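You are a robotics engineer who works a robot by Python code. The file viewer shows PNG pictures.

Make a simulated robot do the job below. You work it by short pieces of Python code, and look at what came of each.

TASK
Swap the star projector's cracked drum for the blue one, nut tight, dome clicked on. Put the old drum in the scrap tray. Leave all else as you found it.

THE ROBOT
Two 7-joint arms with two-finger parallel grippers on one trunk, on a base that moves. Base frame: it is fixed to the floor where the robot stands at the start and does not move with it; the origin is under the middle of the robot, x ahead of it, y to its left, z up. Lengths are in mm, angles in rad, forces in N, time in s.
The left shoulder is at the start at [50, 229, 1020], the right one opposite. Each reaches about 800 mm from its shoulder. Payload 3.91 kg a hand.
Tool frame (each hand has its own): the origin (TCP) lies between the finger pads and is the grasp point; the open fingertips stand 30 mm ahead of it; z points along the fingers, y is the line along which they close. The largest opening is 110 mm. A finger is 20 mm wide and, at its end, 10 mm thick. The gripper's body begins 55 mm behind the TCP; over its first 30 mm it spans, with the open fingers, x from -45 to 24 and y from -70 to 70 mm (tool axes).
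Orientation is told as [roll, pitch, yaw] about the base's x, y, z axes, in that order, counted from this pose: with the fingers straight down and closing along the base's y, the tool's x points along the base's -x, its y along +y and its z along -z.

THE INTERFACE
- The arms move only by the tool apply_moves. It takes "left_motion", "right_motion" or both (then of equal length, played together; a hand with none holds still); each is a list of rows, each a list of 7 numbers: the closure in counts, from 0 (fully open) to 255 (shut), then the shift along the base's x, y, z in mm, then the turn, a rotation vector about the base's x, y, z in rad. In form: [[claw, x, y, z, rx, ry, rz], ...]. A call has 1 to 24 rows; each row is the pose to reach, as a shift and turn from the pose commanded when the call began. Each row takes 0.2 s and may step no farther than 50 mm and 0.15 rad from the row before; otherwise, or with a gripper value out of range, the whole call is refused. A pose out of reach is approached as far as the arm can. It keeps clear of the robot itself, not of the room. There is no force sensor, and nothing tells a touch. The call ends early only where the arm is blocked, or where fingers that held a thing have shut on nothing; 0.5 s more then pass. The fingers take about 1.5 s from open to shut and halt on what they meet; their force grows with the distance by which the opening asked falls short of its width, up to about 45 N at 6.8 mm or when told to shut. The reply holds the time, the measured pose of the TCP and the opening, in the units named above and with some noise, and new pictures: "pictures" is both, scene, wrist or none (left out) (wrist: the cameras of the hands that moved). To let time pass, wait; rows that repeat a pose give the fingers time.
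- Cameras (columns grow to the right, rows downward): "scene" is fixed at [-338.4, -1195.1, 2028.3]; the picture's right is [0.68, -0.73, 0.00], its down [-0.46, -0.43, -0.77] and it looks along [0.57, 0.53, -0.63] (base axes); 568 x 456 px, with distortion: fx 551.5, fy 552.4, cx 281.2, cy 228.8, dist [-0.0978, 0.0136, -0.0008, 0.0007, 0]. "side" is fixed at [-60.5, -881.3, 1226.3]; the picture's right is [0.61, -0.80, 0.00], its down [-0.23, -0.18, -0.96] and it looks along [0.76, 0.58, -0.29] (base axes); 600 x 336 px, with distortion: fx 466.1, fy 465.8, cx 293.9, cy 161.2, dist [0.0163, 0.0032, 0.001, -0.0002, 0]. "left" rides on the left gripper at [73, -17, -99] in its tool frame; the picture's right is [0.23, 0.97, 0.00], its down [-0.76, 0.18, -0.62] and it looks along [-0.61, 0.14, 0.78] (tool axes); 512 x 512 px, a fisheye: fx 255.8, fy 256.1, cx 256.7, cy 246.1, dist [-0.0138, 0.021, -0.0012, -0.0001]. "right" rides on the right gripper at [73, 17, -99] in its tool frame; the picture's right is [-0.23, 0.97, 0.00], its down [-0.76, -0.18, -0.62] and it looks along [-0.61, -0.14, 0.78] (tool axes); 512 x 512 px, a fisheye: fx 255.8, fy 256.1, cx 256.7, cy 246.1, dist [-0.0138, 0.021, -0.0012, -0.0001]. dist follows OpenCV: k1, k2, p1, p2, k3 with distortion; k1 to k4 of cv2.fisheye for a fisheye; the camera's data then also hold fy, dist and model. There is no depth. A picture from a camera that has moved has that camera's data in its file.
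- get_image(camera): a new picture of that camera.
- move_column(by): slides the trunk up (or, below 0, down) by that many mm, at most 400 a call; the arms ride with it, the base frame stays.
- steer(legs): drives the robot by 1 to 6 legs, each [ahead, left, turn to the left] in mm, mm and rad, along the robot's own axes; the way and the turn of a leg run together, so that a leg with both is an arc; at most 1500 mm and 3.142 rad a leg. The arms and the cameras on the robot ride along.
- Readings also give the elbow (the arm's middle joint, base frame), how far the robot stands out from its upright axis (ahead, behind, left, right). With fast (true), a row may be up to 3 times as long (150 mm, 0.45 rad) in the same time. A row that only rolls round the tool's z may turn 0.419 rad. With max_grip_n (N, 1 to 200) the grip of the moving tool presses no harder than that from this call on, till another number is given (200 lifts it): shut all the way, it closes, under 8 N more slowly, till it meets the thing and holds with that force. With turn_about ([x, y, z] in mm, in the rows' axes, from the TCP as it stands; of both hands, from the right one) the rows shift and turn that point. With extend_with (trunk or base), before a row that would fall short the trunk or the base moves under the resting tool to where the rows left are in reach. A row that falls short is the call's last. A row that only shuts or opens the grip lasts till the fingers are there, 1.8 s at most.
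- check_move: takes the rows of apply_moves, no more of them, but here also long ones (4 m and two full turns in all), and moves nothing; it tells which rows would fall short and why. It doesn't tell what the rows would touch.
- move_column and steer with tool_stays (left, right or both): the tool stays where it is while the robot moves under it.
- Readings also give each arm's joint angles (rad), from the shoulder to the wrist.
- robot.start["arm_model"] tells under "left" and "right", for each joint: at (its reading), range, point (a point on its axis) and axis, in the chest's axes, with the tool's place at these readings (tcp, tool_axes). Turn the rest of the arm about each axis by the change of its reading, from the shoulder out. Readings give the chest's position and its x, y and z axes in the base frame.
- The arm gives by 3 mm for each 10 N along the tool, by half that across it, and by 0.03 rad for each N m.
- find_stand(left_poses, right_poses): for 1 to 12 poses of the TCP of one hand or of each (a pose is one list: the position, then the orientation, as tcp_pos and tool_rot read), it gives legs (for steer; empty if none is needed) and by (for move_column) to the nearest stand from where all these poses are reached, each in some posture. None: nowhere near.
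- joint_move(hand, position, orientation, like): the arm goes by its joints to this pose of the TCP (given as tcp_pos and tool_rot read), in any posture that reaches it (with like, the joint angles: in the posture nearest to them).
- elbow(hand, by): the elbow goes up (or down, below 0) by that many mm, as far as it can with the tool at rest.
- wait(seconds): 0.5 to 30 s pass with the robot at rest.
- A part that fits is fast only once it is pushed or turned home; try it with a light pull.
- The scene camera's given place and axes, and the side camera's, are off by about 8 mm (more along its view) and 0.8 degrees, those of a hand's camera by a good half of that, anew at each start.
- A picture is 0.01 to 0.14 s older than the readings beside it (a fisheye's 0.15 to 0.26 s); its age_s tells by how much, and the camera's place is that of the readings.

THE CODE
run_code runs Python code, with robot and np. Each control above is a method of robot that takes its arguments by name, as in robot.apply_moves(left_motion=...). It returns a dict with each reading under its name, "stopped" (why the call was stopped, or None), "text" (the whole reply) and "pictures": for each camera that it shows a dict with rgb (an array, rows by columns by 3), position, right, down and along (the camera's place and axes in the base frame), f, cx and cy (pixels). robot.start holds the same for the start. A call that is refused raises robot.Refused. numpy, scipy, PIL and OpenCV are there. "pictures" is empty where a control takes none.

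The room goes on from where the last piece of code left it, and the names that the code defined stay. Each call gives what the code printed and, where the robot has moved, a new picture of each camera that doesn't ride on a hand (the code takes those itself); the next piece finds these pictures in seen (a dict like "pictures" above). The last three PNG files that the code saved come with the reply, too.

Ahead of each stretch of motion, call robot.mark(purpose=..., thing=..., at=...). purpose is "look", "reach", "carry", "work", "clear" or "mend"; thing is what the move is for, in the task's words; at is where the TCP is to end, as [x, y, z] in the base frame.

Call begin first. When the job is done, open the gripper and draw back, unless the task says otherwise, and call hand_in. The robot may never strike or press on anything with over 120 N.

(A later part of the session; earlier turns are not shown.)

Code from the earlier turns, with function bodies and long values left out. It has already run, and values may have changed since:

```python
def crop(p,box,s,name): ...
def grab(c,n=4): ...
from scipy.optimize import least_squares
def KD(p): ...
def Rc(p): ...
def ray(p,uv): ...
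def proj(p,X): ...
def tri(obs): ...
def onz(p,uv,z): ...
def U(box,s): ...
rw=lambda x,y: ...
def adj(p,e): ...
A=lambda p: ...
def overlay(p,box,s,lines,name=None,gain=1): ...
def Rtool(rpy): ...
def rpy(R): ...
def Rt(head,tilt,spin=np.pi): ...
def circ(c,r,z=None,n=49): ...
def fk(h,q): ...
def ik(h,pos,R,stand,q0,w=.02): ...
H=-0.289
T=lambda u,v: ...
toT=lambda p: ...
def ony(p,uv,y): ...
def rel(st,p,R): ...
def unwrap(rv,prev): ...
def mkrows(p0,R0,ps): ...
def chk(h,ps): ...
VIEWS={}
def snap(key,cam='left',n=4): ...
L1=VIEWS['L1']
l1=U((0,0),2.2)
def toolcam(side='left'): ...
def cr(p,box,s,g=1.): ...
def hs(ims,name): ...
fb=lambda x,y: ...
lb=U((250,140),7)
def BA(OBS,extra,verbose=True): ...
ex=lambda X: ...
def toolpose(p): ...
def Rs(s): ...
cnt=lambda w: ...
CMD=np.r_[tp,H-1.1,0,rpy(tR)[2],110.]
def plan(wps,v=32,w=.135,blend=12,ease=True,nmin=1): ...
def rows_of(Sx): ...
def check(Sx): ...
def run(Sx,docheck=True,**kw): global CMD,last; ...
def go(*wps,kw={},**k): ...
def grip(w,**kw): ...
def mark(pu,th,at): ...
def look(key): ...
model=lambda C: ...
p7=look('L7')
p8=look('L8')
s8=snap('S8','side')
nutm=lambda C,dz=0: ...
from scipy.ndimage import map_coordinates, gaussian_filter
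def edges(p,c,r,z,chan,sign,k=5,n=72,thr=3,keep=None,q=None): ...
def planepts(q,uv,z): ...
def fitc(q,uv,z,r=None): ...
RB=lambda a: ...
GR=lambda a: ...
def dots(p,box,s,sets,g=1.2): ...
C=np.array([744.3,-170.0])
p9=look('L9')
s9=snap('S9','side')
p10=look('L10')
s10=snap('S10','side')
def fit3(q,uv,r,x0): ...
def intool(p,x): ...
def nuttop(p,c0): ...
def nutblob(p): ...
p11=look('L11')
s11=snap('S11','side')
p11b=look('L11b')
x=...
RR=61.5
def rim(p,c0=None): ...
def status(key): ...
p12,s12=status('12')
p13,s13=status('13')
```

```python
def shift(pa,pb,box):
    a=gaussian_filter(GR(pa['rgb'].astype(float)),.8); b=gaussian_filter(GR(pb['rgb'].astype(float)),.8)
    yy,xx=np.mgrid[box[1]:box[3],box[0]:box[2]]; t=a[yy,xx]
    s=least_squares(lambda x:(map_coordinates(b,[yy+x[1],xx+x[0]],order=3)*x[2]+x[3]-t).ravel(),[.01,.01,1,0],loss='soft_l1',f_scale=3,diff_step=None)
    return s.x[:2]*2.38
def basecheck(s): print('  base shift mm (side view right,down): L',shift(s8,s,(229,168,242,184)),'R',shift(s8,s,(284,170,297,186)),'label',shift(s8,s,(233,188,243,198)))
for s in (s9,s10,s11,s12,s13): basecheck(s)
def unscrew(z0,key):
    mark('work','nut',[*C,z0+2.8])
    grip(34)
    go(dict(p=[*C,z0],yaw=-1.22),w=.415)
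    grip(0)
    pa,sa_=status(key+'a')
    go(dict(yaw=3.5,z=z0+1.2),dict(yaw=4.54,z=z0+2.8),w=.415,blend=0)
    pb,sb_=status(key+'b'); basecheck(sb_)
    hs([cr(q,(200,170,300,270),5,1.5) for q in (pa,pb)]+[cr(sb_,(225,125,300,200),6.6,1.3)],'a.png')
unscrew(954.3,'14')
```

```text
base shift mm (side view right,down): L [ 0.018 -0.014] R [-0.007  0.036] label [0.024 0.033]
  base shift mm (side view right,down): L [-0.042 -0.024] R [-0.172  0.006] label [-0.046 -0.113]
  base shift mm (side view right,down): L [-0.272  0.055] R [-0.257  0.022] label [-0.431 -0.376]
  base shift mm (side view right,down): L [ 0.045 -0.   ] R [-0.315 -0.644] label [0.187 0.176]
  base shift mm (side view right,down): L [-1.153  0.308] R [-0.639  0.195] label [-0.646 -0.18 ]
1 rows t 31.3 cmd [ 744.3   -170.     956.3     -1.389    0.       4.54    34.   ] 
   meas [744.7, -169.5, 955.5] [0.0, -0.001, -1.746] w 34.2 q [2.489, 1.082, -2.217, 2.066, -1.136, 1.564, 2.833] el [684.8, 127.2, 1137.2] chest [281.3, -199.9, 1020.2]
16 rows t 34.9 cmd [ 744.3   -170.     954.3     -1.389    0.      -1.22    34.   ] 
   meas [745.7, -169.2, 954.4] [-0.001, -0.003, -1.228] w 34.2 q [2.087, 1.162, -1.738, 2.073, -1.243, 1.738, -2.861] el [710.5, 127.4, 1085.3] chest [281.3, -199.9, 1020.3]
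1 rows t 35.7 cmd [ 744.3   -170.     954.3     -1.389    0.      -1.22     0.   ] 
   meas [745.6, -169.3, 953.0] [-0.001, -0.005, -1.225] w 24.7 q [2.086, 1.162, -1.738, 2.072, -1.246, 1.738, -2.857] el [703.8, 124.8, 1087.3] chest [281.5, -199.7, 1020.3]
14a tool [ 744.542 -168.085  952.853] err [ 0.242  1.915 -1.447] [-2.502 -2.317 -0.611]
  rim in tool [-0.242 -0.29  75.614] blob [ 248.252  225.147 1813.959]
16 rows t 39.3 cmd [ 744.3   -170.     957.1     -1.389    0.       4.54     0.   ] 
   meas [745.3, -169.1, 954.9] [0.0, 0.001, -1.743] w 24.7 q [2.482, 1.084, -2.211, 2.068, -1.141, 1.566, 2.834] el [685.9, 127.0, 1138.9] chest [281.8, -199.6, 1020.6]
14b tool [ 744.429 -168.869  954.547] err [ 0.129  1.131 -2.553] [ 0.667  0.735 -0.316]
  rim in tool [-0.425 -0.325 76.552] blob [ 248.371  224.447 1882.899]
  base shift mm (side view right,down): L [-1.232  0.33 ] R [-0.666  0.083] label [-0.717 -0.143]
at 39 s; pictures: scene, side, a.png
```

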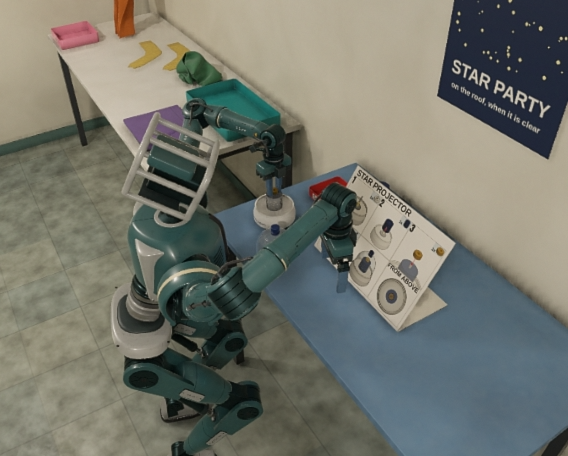

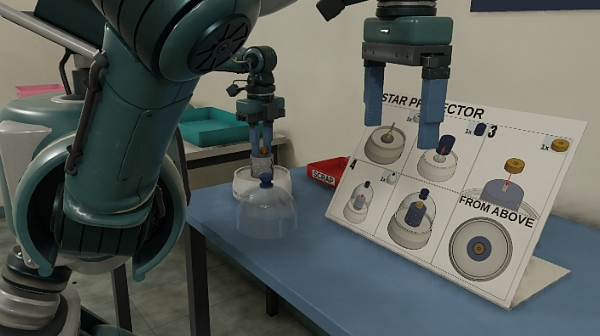

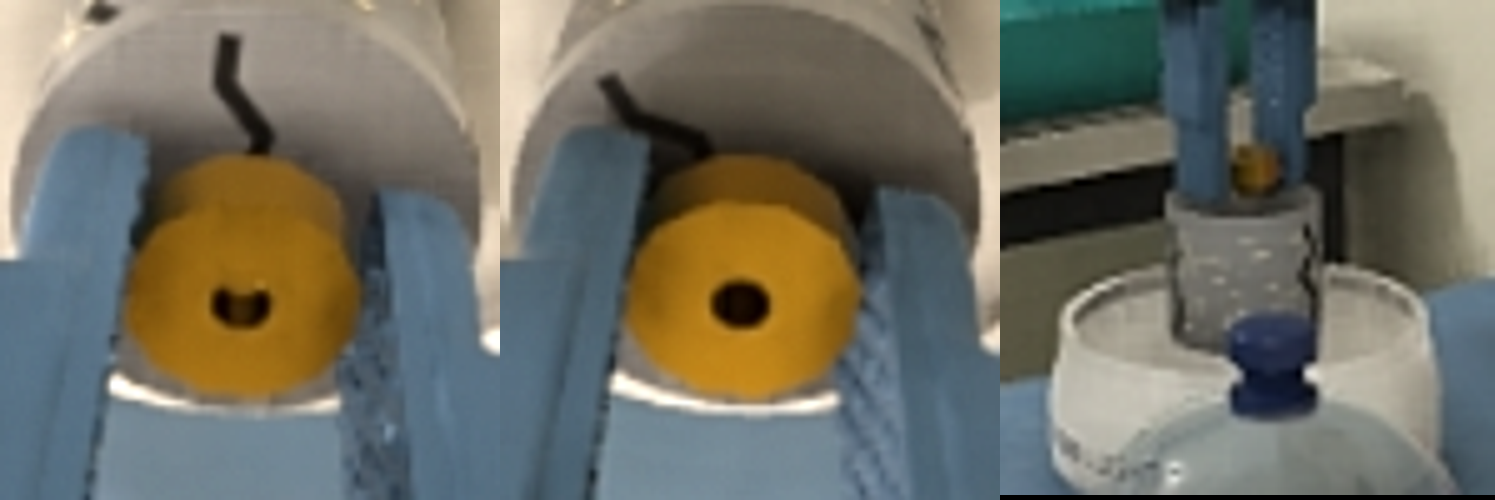

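```python
C=np.array([744.2,-169.5])
unscrew(955.3,'15')
```

```text
1 rows t 39.8 cmd [ 744.3   -170.     957.1     -1.389    0.       4.54    34.   ] 
   meas [744.2, -167.6, 957.6] [0.0, 0.001, -1.742] w 34.7 q [2.484, 1.08, -2.208, 2.066, -1.136, 1.567, 2.838] el [686.5, 124.4, 1138.6] chest [281.4, -199.9, 1020.7]
16 rows t 43.5 cmd [ 744.2   -169.5    955.3     -1.389    0.      -1.22    34.   ] 
   meas [743.2, -169.5, 955.2] [0.0, -0.002, -1.221] w 34.7 q [2.117, 1.159, -1.77, 2.072, -1.236, 1.731, -2.857] el [707.0, 123.8, 1088.4] chest [281.3, -199.9, 1020.1]
1 rows t 44.2 cmd [ 744.2   -169.5    955.3     -1.389    0.      -1.22     0.   ] 
   meas [744.9, -168.4, 954.5] [0.002, -0.002, -1.221] w 24.4 q [2.117, 1.159, -1.77, 2.07, -1.237, 1.733, -2.859] el [707.0, 123.8, 1088.4] chest [281.5, -199.7, 1020.2]
15a tool [ 744.28  -168.771  953.691] err [ 0.08   0.729 -1.609] [ 0.089 -2.344 -1.643]
  rim in tool [-0.709 -0.42  76.886] blob [ 248.101  225.289 1807.521]
16 rows t 47.9 cmd [ 744.2   -169.5    958.1     -1.389    0.       4.54     0.   ] 
   meas [744.0, -167.8, 958.2] [-0.001, 0.0, -1.743] w 24.4 q [2.48, 1.087, -2.201, 2.066, -1.138, 1.576, 2.834] el [686.3, 125.8, 1140.4] chest [281.9, -199.5, 1020.5]
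15b tool [ 745.187 -167.363  956.3  ] err [ 0.987  2.137 -1.8  ] [-1.278 -0.967 -0.461]
  rim in tool [ 0.006 -0.282 79.614] blob [ 248.244  224.499 1830.773]
  base shift mm (side view right,down): L [-1.194  0.337] R [-1.048  0.128] label [-0.632  0.019]
at 48 s; pictures: scene, side, a.png
```

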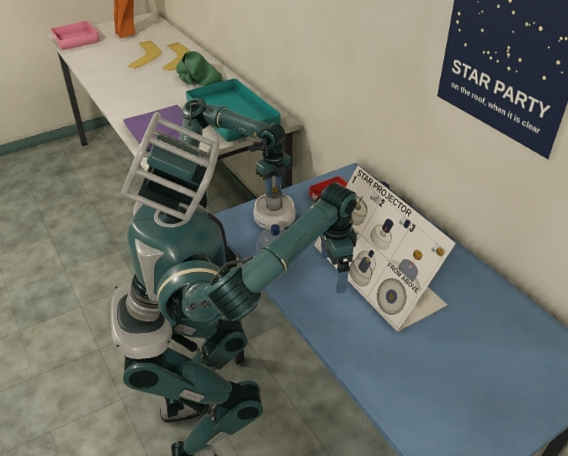

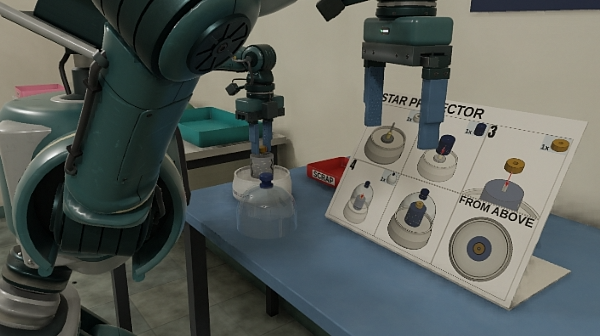

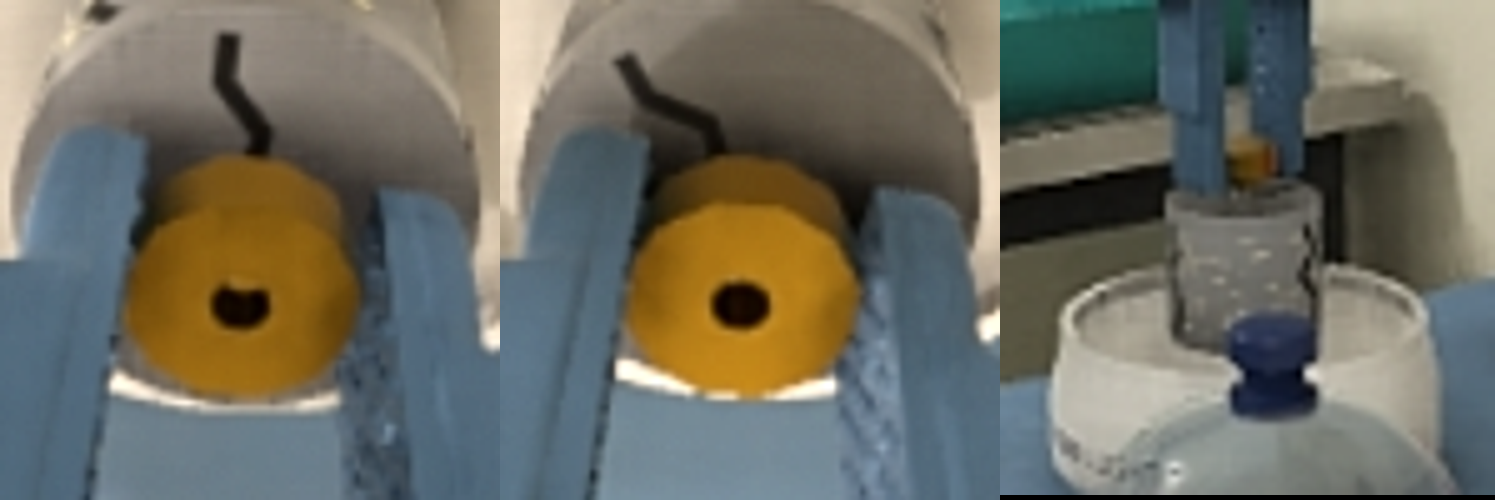

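```python
def soft(Sx,start=(),end=(.25,)):
    # finer first and last steps, for a gentle start and landing
    a=[CMD+(Sx[0]-CMD)*f for f in start]; prev=Sx[-2] if len(Sx)>1 else CMD
    b=[Sx[-1]+(prev-Sx[-1])*f for f in end]
    return np.array(a+list(Sx[:-1])+b+[Sx[-1]])
NP=T(316,-125)
mark('carry','nut',[*NP,847.5])
Sx=soft(plan([dict(z=980),dict(p=[*NP,975],yaw=3.6),dict(z=875,yaw=3.2),dict(z=847.5)],v=26,blend=5),start=(.35,),end=(.15,))
print(Sx[:,[0,1,2,5]])
run(Sx)
p16=look('16'); s16=snap('S16','side'); basecheck(s16)
cr(p16,(0,0,512,400),2.2,1.2).save('a.png'); cr(s16,(220,100,360,230),7,1.3).save('b.png')
```

```text
[[ 744.206 -169.501  961.967    4.54 ]
 [ 744.217 -169.504  969.147    4.54 ]
 [ 750.924 -171.223  979.68     4.487]
 [ 767.236 -175.402  979.035    4.359]
 [ 783.574 -179.589  978.35     4.23 ]
 [ 799.912 -183.775  977.665    4.101]
 [ 816.25  -187.961  976.981    3.972]
 [ 832.588 -192.147  976.296    3.844]
 [ 848.926 -196.333  975.612    3.715]
 [ 862.9   -199.914  971.437    3.591]
 [ 863.519 -200.072  947.545    3.49 ]
 [ 863.519 -200.072  922.738    3.391]
 [ 863.519 -200.072  897.932    3.292]
 [ 863.519 -200.072  873.171    3.205]
 [ 863.519 -200.072  856.051    3.2  ]
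 [ 863.519 -200.072  848.783    3.2  ]
 [ 863.519 -200.072  847.5      3.2  ]]
17 rows t 51.4 cmd [ 863.519 -200.072  847.5     -1.389    0.       3.2      0.   ] 
   meas [863.8, -197.8, 849.6] [0.003, 0.002, -3.083] w 24.4 q [2.032, 0.953, -2.149, 1.646, -1.318, 1.363, 1.236] el [734.6, 69.0, 1097.5] chest [280.2, -199.5, 1020.3]
16 tool [ 863.565 -198.417  848.575] err [0.046 1.656 1.075] [-2.778 -1.171  1.523]
  base shift mm (side view right,down): L [-1.333  0.492] R [ 0.135 -0.789] label [-0.564  0.158]
at 51 s; pictures: scene, side, a.png, b.png
```

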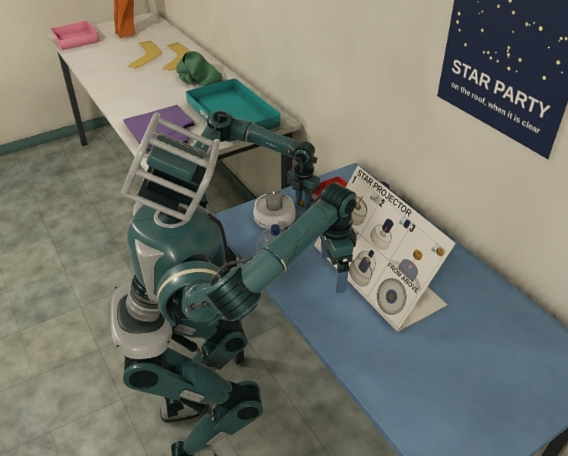

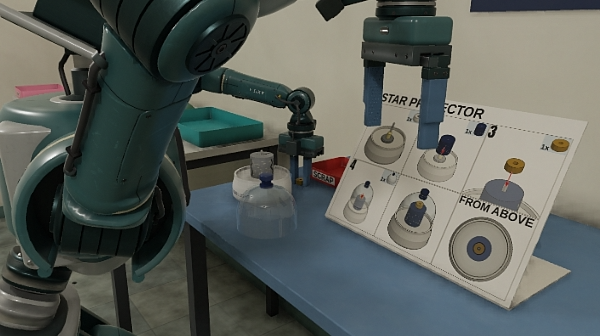

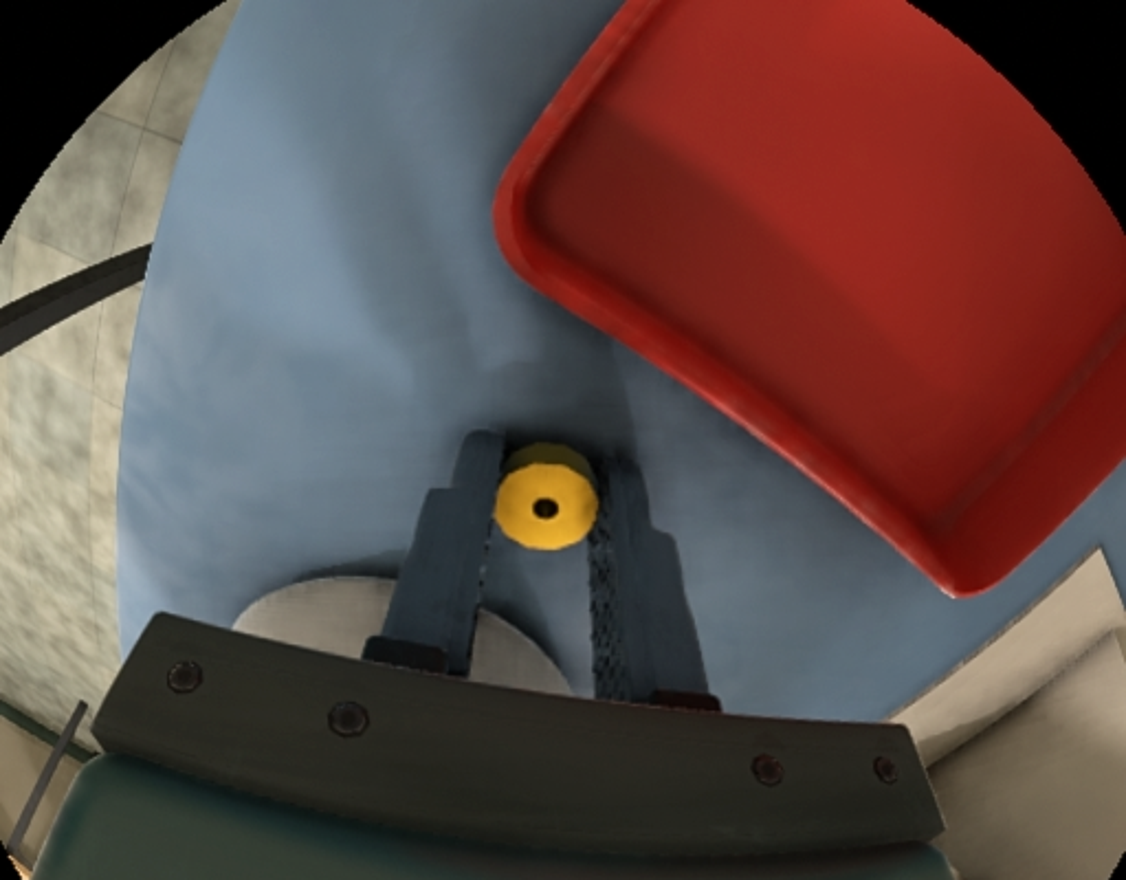

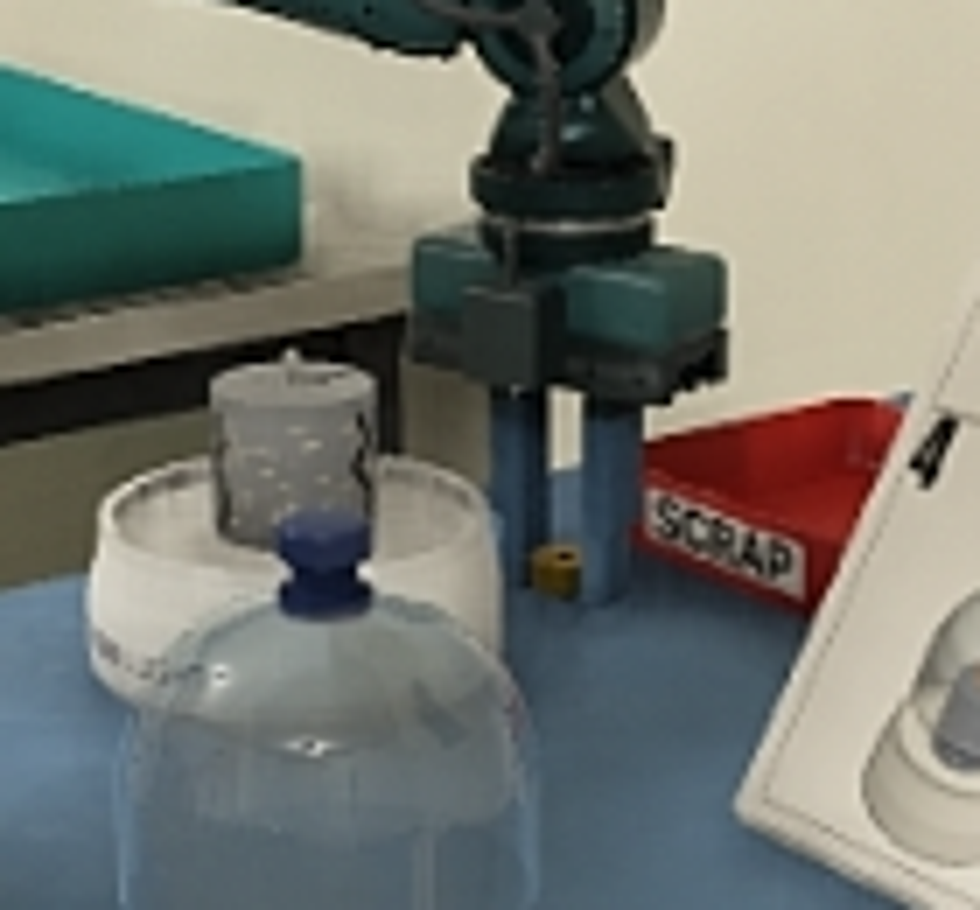

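```python
NUT_PARK=CMD.copy()
mark('clear','nut',[*NP,950])
grip(38)
p17=look('17'); print(nutblob(p16),nutblob(p17))
TILT=.7
def gp(G,head,ahead=12,tilt=None):
    t=TILT if tilt is None else tilt
    return dict(p=list(np.array(G,float)-ahead*Rt(head,t)[:,2]),head=head,tilt=t,yaw=head+np.pi)
for hd in (H-1.1,H-1.25,H-1.4):
    CMD[3]=hd
    Sx=soft(plan([dict(z=885),dict(p=[*(NP*.9+C*.1),960],tilt=.15,yaw=2.85,w=60),dict(gp([*C,955],hd),w=80),gp([*C,900],hd)],v=30,w=.14,blend=6),end=(.15,))
    print(hd,len(Sx),check(Sx),ik('left',Sx[-1,:3],Rs(Sx[-1]),np.array([281.3,-199.9,1020,-.587]),np.array(last['left_joint angles'])))
hs([cr(q,(200,170,300,270),5,1.2) for q in (p16,p17)],'a.png')
```

```text
1 rows t 52.2 cmd [ 863.519 -200.072  847.5     -1.389    0.       3.2     38.   ] 
   meas [864.2, -201.0, 850.5] [0.0, 0.001, -3.086] w 38.1 q [2.03, 0.946, -2.147, 1.641, -1.316, 1.365, 1.236] el [732.8, 64.9, 1096.5] chest [280.2, -199.7, 1020.1]
17 tool [ 863.566 -200.431  850.001] err [ 0.046 -0.359  2.501] [ 1.796 -0.857 -1.712]
[ 248.182  226.33  1784.779] [ 244.833  225.622 1781.769]
-1.389 18 every row is in reach (array([ 2.193,  1.72 , -2.007,  2.346, -1.397,  1.068, -0.167]), np.float64(0.0004503096210323843), array([606.2  , 230.43 , 996.849]))
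-1.539 19 every row is in reach (array([ 2.208,  1.695, -2.034,  2.275, -1.266,  1.091, -0.388]), np.float64(0.0004666242752752623), array([ 612.077,  227.213, 1000.698]))
-1.6889999999999998 20 every row is in reach (array([ 2.205,  1.655, -2.049,  2.203, -1.146,  1.127, -0.595]), np.float64(0.0004806493513031378), array([ 620.637,  222.186, 1007.706]))
at 52 s; pictures: scene, side, a.png
```

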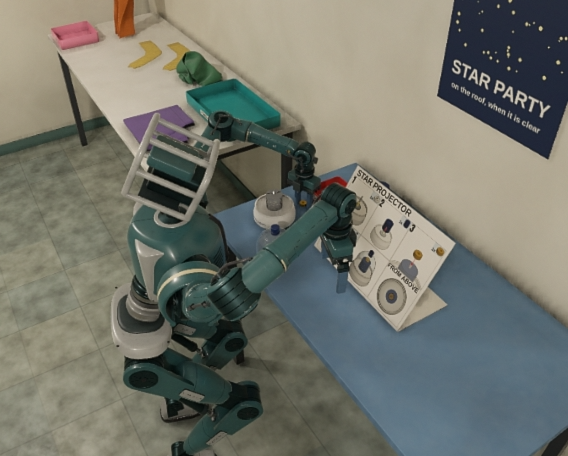

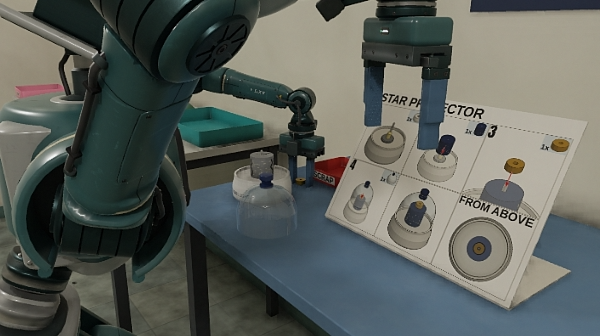

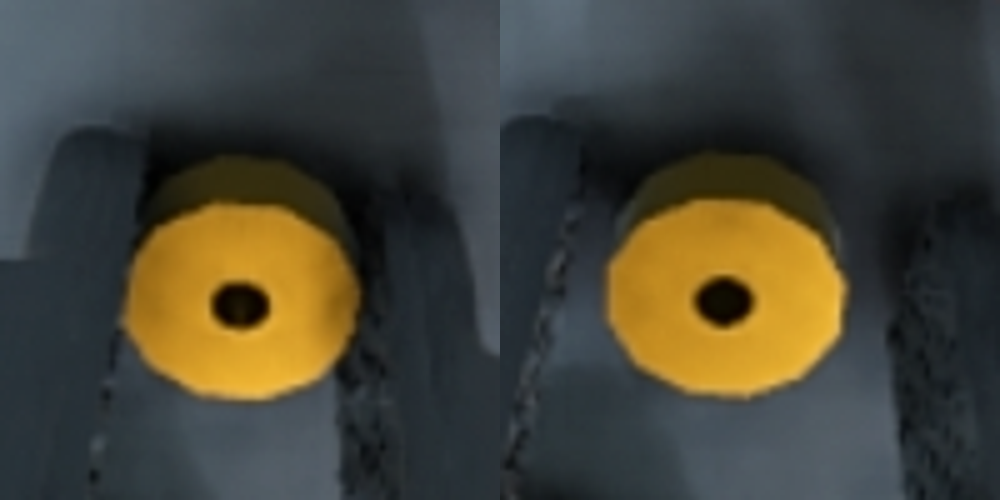

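```python
HD=H-1.2; CMD[3]=HD; C=np.array([744.5,-168.8])
g=gp([*C,902],HD); mark('reach','cracked drum',g['p'])
Sx=soft(plan([dict(z=885),dict(p=[*(NP*.9+C*.1),962],tilt=.15,yaw=2.85,w=60),dict(gp([*C,957],HD),w=80),g],v=30,w=.14,blend=6),end=(.1,))
run(Sx)
p18=look('18'); s18=snap('S18','side')
x=rim(p18);print(x,intool(p18,x))
overlay(A(p18),(120,90,400,350),4,[(circ(C,28,922),'cyan'),(circ(C,3,928),'red'),(circ(C,RR,877.5),'lime')],'a.png',1.2); cr(s18,(200,90,330,220),7,1.3).save('b.png')
```

```text
18 rows t 56.1 cmd [ 743.868 -161.095  911.178   -1.489    0.7      1.653   80.   ] 
   meas [744.1, -159.4, 911.0] [-0.004, 0.699, 1.651] w 78.9 q [2.08, 1.705, -1.901, 2.302, -1.295, 1.075, -0.323] el [607.9, 232.0, 1003.2] chest [280.7, -199.6, 1020.4]
18 tool [ 743.02  -160.096  910.531] err [-0.848  0.999 -0.647] [-0.408 -1.556  2.458]
[ 744.421 -170.421  875.799] [-14.434  -0.475  33.261]
at 56 s; pictures: scene, side, a.png, b.png
```

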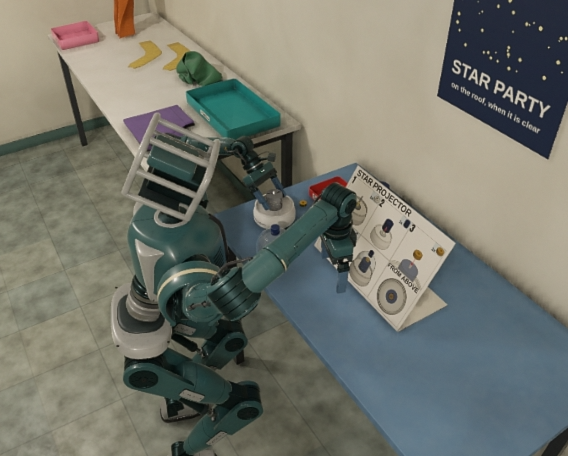

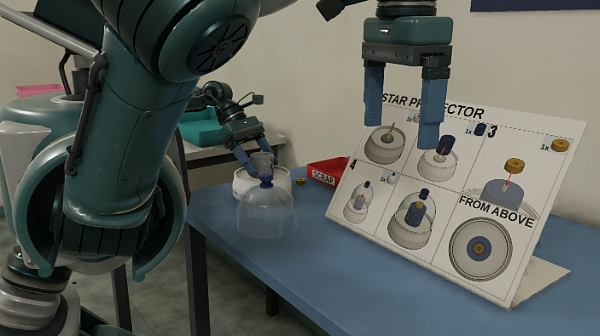

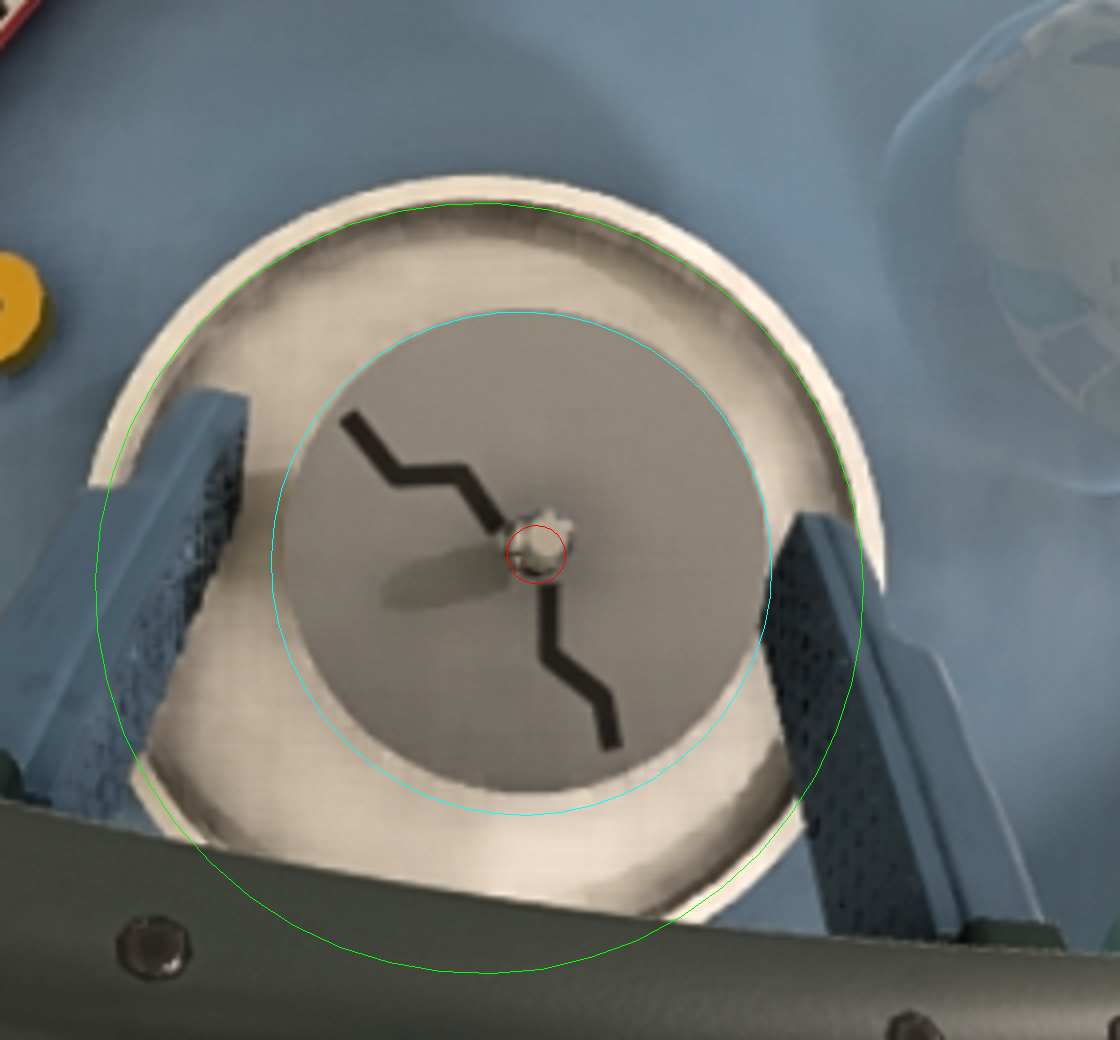

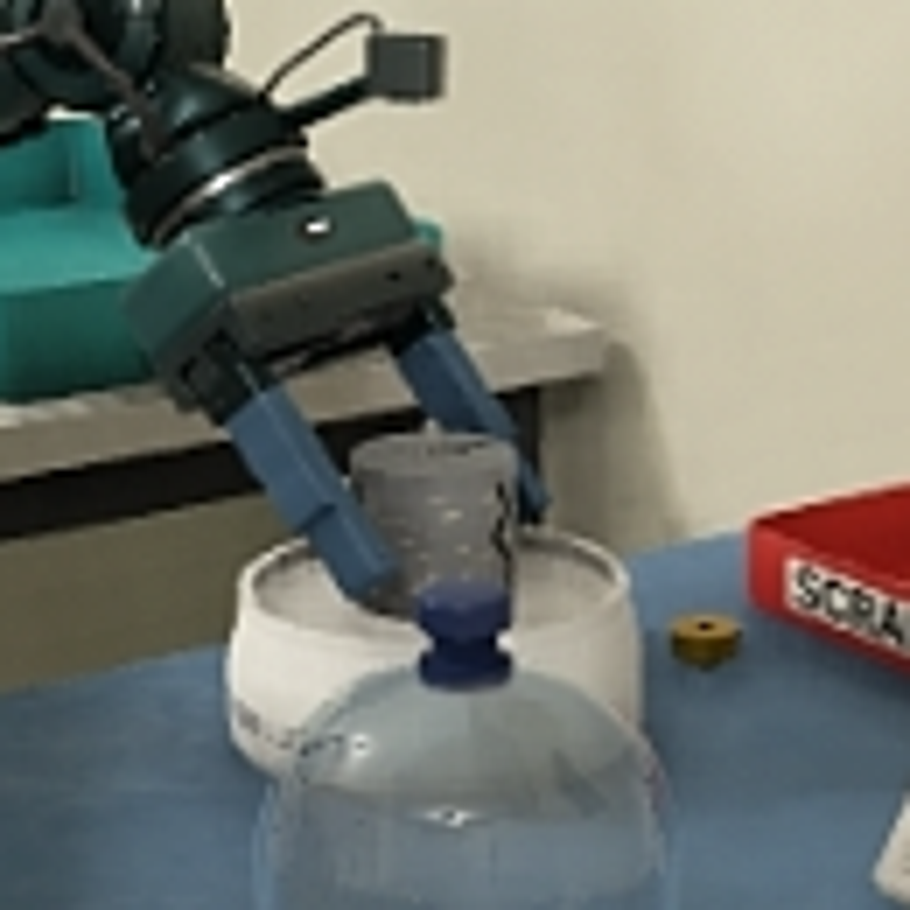

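```python
grip(0,max_grip_n=20)
DRUM_SEAT=CMD.copy()
p19=look('19'); s19=snap('S19','side')
def drumtop(p,c0,sign=1,r=27):
    x=np.array(c0,float)
    for k in (8,4,2):
        e=edges(p,x,r,x[2],GR,sign,k=k,thr=3,n=144); x=fit3(A(p),e,r,x)
    return x
for q in (p18,p19):
    x=rim(q);d=drumtop(q,[*C,922]);print('rim',x,'drum',d,'rel tcp',d-toolpose(q)[0],intool(q,d))
bd=onz(A(L1),lb(477,906),873);print(bd)
hs([overlay(A(L1),(290,230,345,290),12,[(circ(bd,27,873),'cyan'),(circ(bd,27,819.5),'red')],None,1.6),overlay(A(p7),(375,225,470,340),6,[(circ([744.5,-170],27,922),'cyan'),(circ([744.5,-170],27,869),'red')],None,1.2)],'a.png')
```

```text
1 rows t 57.9 cmd [ 743.868 -161.095  911.178   -1.489    0.7      1.653    0.   ] 
   meas [744.6, -158.9, 910.6] [-0.004, 0.699, 1.651] w 54.1 q [2.178, 1.712, -1.993, 2.3, -1.304, 1.089, -0.323] el [606.6, 229.9, 998.6] chest [280.7, -199.6, 1020.7]
19 tool [ 743.433 -159.581  910.121] err [-0.435  1.514 -1.057] [ 0.434 -1.72   1.723]
rim [ 744.421 -170.421  875.799] drum [ 744.481 -170.309  921.977] rel tcp [  1.461 -10.213  11.445] [15.251 -0.614 -2.11 ]
rim [ 745.012 -169.672  876.914] drum [ 744.617 -169.508  923.093] rel tcp [ 1.184 -9.927 12.972] [15.997 -0.375 -3.489]
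[1085.737 -374.67   873.   ]
at 58 s; pictures: scene, side, a.png
```

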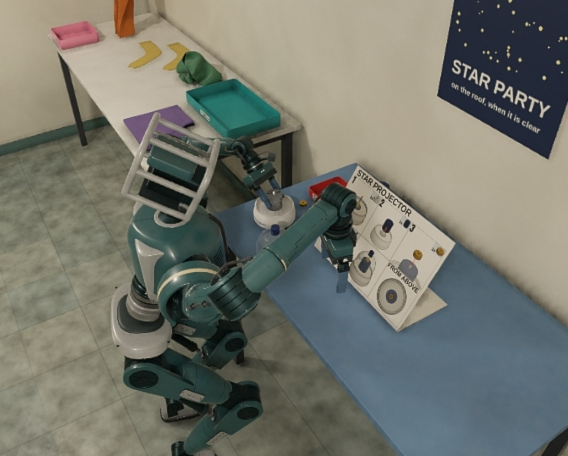

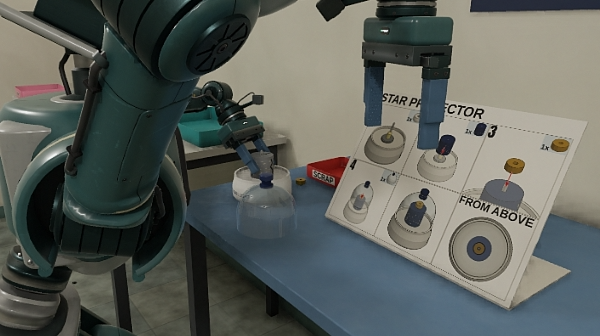

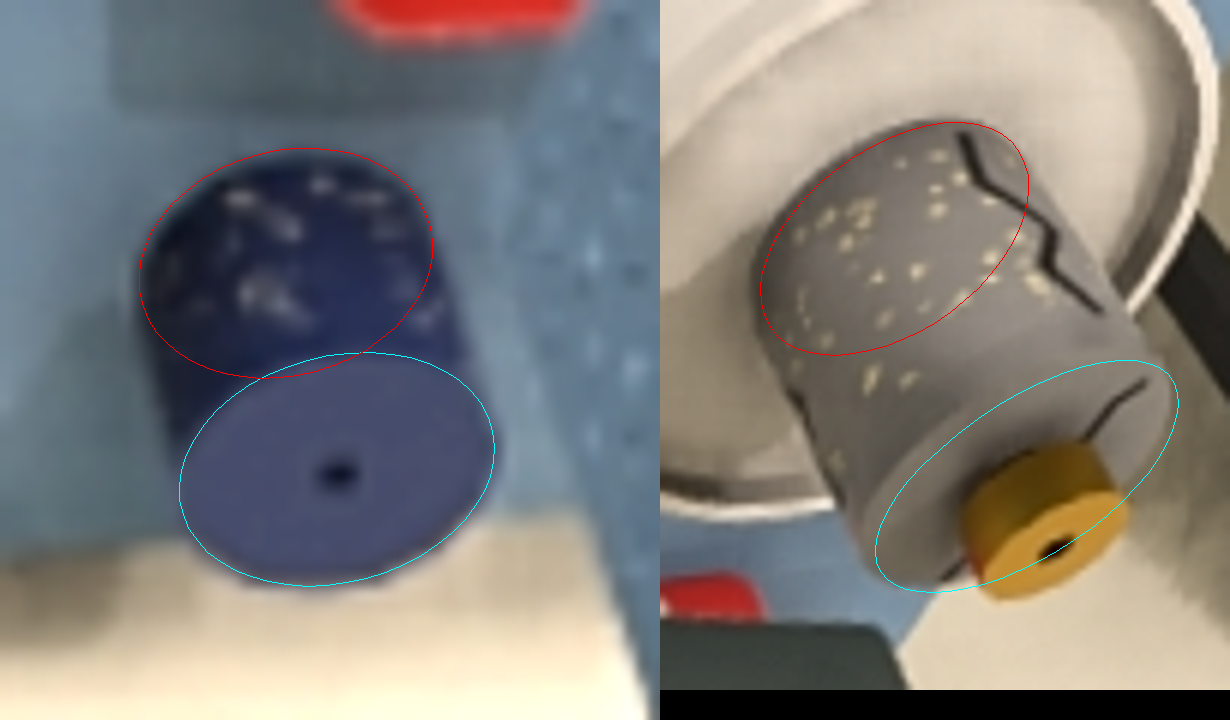

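```python
TP=T(422,-155); HT=H-.25
g=gp([*TP,854.5],HT); mark('carry','cracked drum',g['p'])
mid=C+(TP-C)*.45
Sx=soft(plan([dict(z=CMD[2]+84),gp([*mid,982],HD+(HT-HD)*.45),gp([*TP,915],HT),g],v=24,w=.14,blend=5),start=(.4,),end=(.2,))
run(Sx)
p20=look('20'); s20=snap('S20','side'); basecheck(s20)
d=drumtop(p20,[*TP,875],0);print(d,intool(p20,d))
cr(p20,(0,0,512,400),2.2,1.2).save('a.png'); cr(s20,(220,100,380,230),7,1.3).save('b.png')
```

```text
20 rows t 62.3 cmd [ 949.939 -255.07   863.678   -0.539    0.7      2.603    0.   ] 
   meas [950.1, -253.7, 864.3] [-0.002, 0.703, 2.603] w 54.1 q [1.932, 1.012, -2.08, 1.738, -2.0, 0.869, 0.986] el [732.4, 80.0, 1075.9] chest [280.5, -199.6, 1020.1]
20 tool [ 950.512 -256.064  864.764] err [ 0.573 -0.994  1.086] [-0.753 -1.458  2.178]
  base shift mm (side view right,down): L [-0.973 -0.01 ] R [-2.074 -2.417] label [-0.667 -0.06 ]
[ 959.236 -260.785  878.109] [16.185 -0.406 -3.795]
at 62 s; pictures: scene, side, a.png, b.png
```

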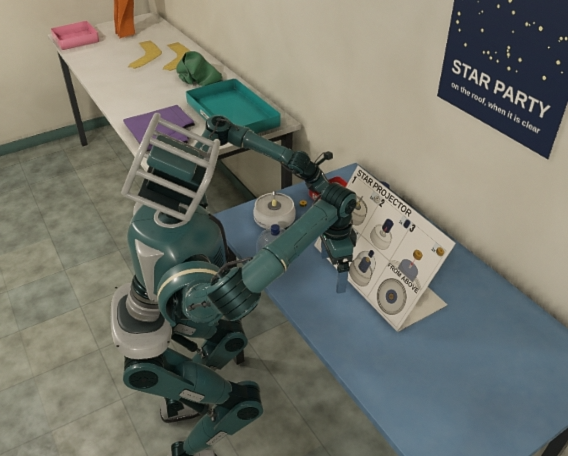

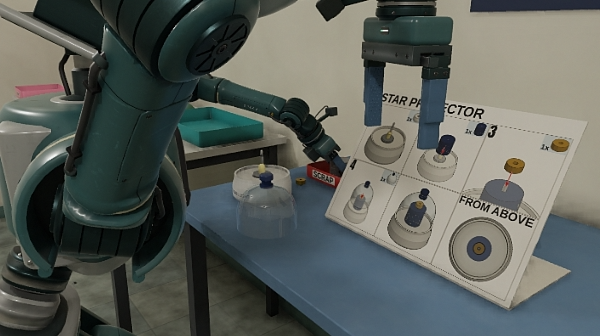

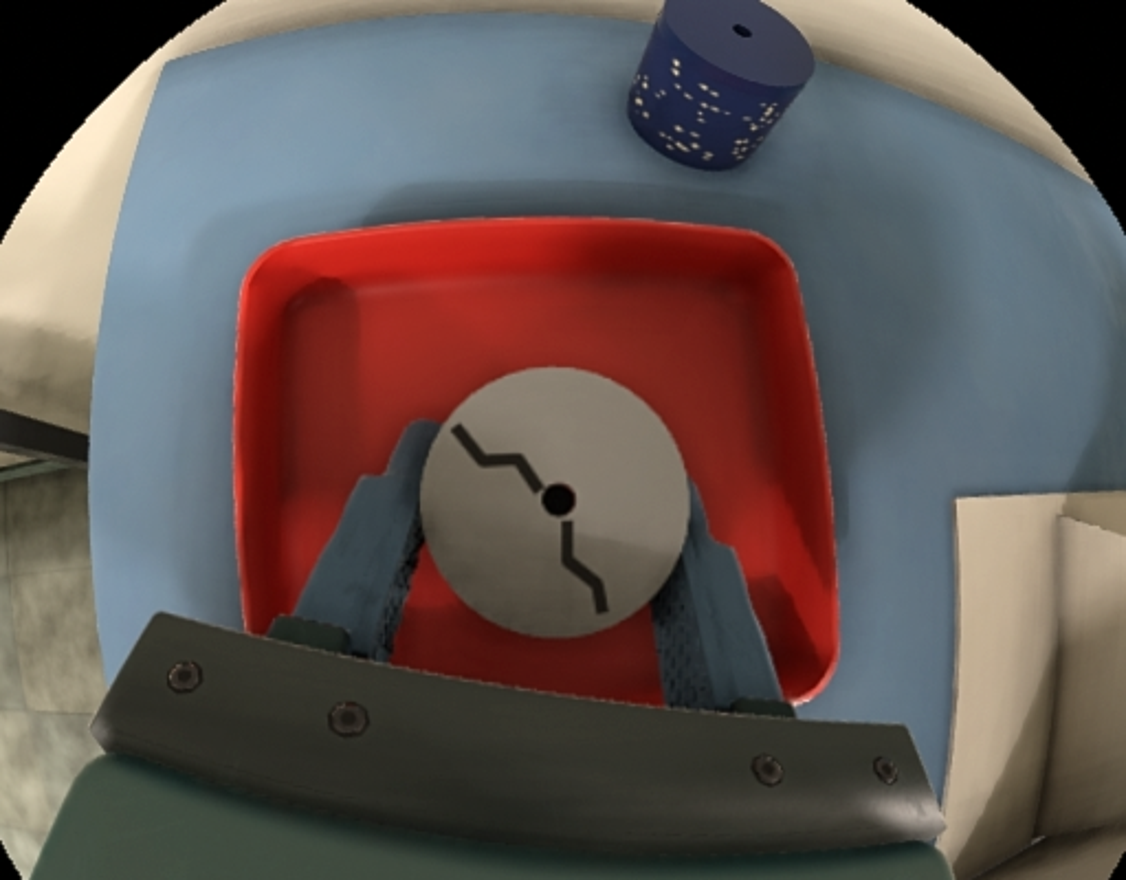

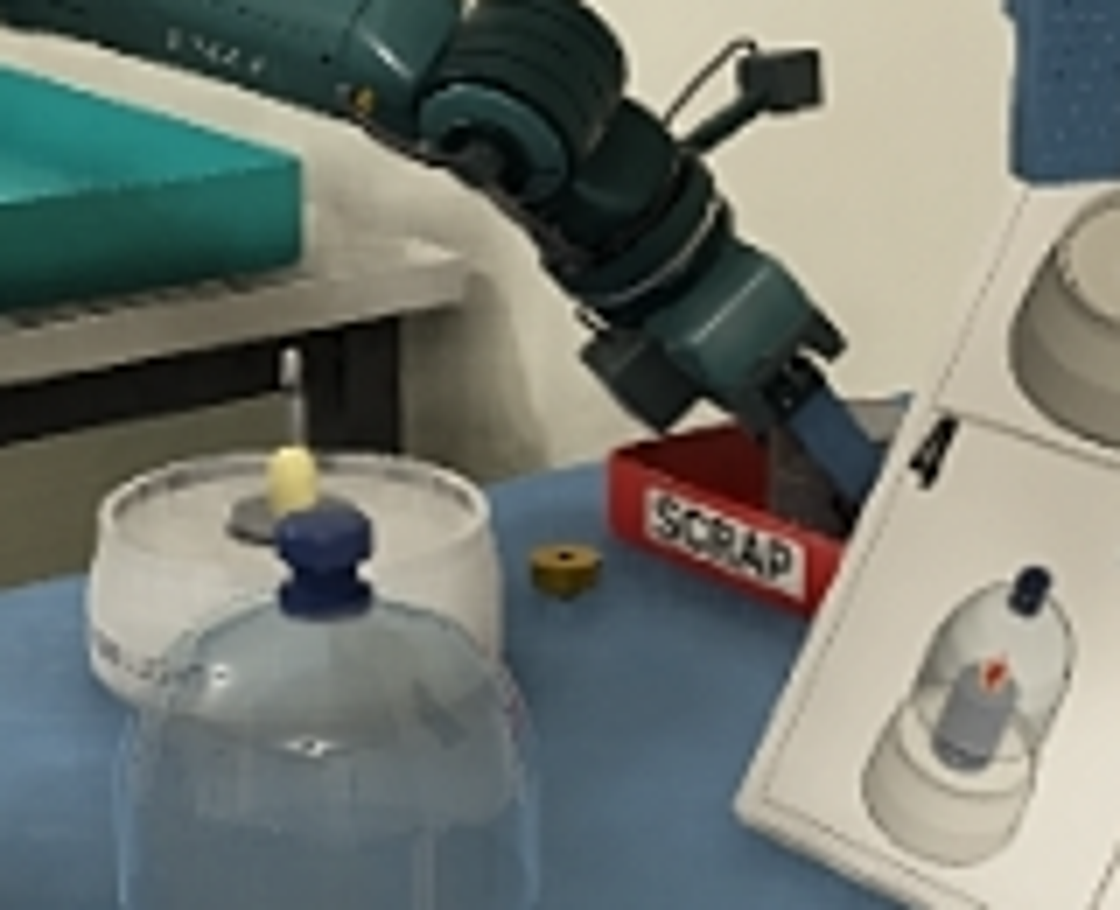

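```python
mark('clear','cracked drum',[CMD[0],CMD[1],930])
grip(76)
p21=look('21'); d=drumtop(p21,[*TP,877],0);print(d,intool(p21,d))
bd,e=tri([(A(p21),l1(742,30.5)),(A(L1),lb(477,906))]); print('blue',bd,e,toT(bd))
HB=H-.3
g=gp([bd[0],bd[1],853],HB)
Sx=soft(plan([dict(z=925),gp([bd[0],bd[1],912],HB),g],v=28,blend=7),end=(.08,))
print(check(Sx))
assert np.linalg.norm(bd-[1086,-375,873])<8
mark('reach','blue drum',g['p'])
run(Sx)
p22=look('22'); d=drumtop(p22,[bd[0],bd[1],873],1);print(d,intool(p22,d))
overlay(A(p22),(60,20,460,360),2.8,[(circ(d,27),'cyan')],'a.png',1.2)
```

```text
1 rows t 62.8 cmd [ 949.939 -255.07   863.678   -0.539    0.7      2.603   76.   ] 
   meas [950.3, -254.0, 862.8] [-0.004, 0.703, 2.603] w 76.2 q [1.929, 1.011, -2.08, 1.74, -2.005, 0.866, 0.991] el [732.6, 77.8, 1071.1] chest [280.6, -199.6, 1020.0]
21 tool [ 948.818 -255.169  862.432] err [-1.121 -0.099 -1.246] [ 0.841 -3.059  2.692]
[ 957.396 -260.111  878.01 ] [17.619 -0.17  -5.498]
blue [1089.791 -374.797  868.324] [0.508 0.508] [ 582.684 -227.992]
every row is in reach
14 rows t 66.1 cmd [1083.363 -370.502  862.178   -0.589    0.7      2.553   76.   ] 
   meas [1083.0, -367.9, 862.1] [0.0, 0.703, 2.552] w 76.2 q [1.627, 0.417, -1.836, 0.609, -1.499, 0.787, 0.243] el [752.6, -107.0, 1030.1] chest [280.7, -199.6, 1020.6]
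22 tool [1083.482 -370.271  862.464] err [0.119 0.231 0.286] [-1.004 -2.652 -0.261]
[1089.248 -376.104  874.255] [13.753  1.638 -3.804]
at 66 s; pictures: scene, side, a.png
```

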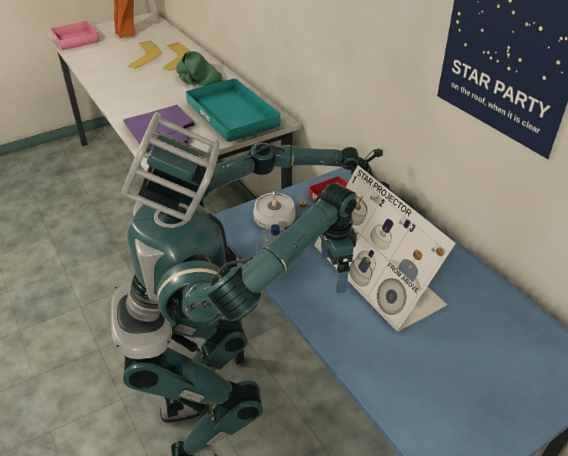

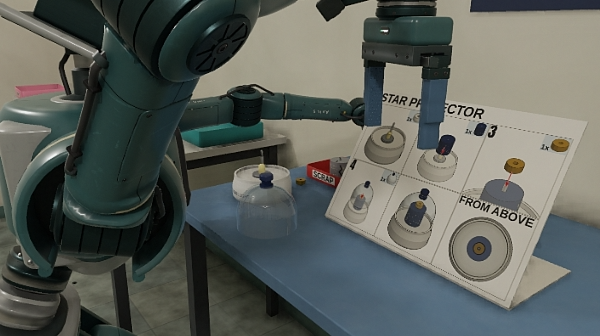

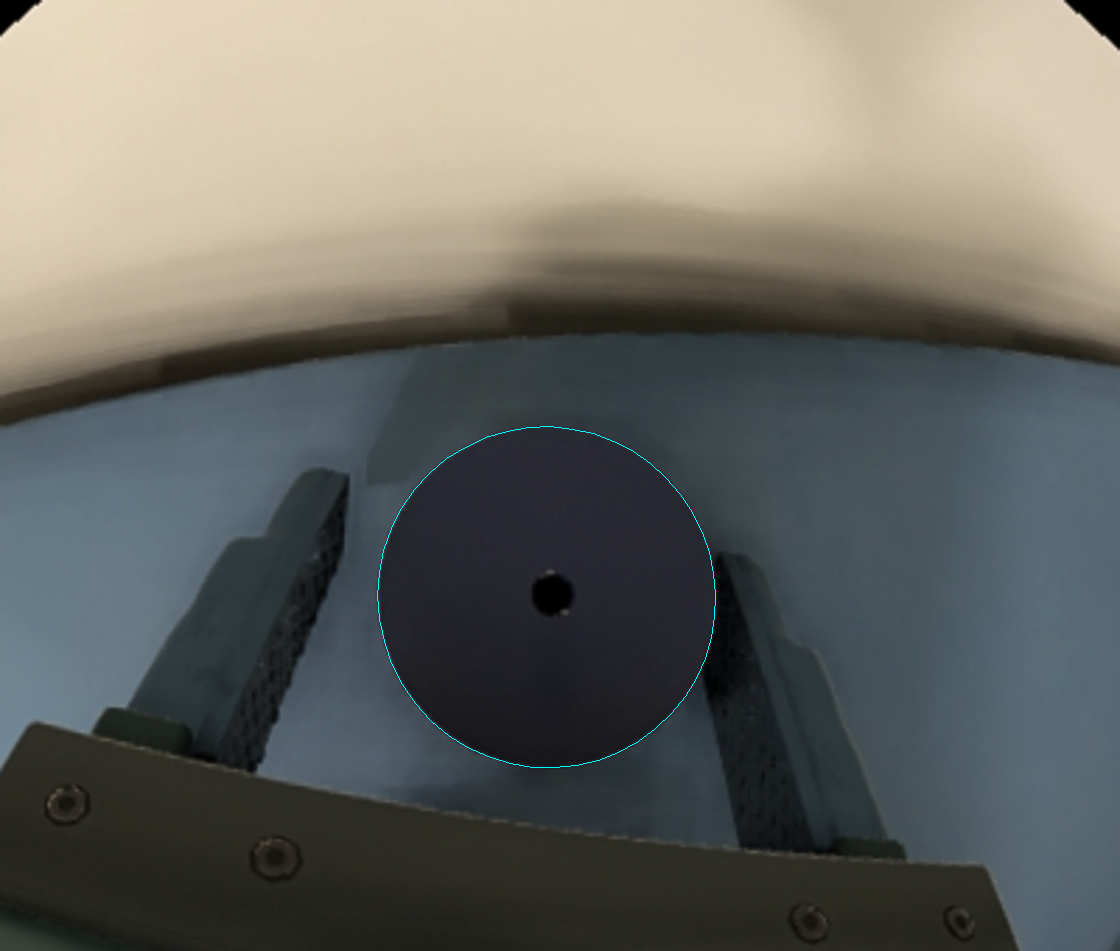

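```python
grip(0,max_grip_n=20)
p23=look('23'); d=drumtop(p23,[bd[0],bd[1],874],1); dt=intool(p23,d); print(d,dt)
ref=intool(p19,drumtop(p19,[*C,922]))
seat=DRUM_SEAT[:3]+Rs(DRUM_SEAT)@(ref-dt); print('seat',seat)
mark('carry','blue drum',seat)
mid=bd[:2]+(C-bd[:2])*.3
Sx=soft(plan([dict(z=925),gp([*mid,975],HB+(HD-HB)*.2),dict(p=seat+[0,0,80],head=HD,yaw=HD+np.pi),dict(z=seat[2]+16)],v=28,w=.14,blend=5),start=(.5,),end=(.1,))
print(Sx[-8:,:4])
run(Sx)
p24=look('24'); s24=snap('S24','side')
x=rim(p24);d=drumtop(p24,[*C,938]);print('rim',x,'drum',d,intool(p24,d),'drum-rim',d-x)
x=rim(p19);d=drumtop(p19,[*C,922]);print('ref',d-x)
cr(p24,(120,90,400,350),4,1.3).save('a.png'); cr(s24,(200,90,330,220),7,1.3).save('b.png')
```

```text
1 rows t 67.5 cmd [1083.363 -370.502  862.178   -0.589    0.7      2.553    0.   ] 
   meas [1082.9, -368.0, 862.0] [0.0, 0.703, 2.552] w 55.0 q [1.627, 0.415, -1.836, 0.609, -1.499, 0.787, 0.243] el [752.6, -107.0, 1030.1] chest [280.7, -199.6, 1020.6]
23 tool [1083.444 -370.395  862.369] err [0.081 0.107 0.191] [-1.199 -2.352 -0.323]
[1090.31  -374.685  874.268] [13.865 -0.254 -3.851]
seat [ 744.141 -162.943  912.274]
[[ 809.206 -202.745  990.047   -1.291]
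 [ 785.469 -188.224  990.86    -1.363]
 [ 761.732 -173.703  991.672   -1.435]
 [ 744.283 -163.029  984.927   -1.489]
 [ 744.141 -162.943  957.378   -1.489]
 [ 744.141 -162.943  937.976   -1.489]
 [ 744.141 -162.943  929.244   -1.489]
 [ 744.141 -162.943  928.274   -1.489]]
23 rows t 72.5 cmd [ 744.141 -162.943  928.274   -1.489    0.7      1.653    0.   ] 
   meas [744.4, -161.9, 928.0] [0.003, 0.7, 1.657] w 55.0 q [2.115, 1.682, -1.88, 2.288, -1.264, 1.11, -0.297] el [612.9, 225.7, 1006.8] chest [280.7, -199.6, 1020.8]
24 tool [ 744.303 -161.994  926.429] err [ 0.162  0.949 -1.845] [-1.79   3.599  4.136]
rim [ 745.537 -169.326  875.923] drum [ 745.245 -170.06   938.101] [13.733 -0.202 -3.679] drum-rim [-0.292 -0.734 62.177]
ref [-0.395  0.164 46.179]
at 73 s; pictures: scene, side, a.png, b.png
```

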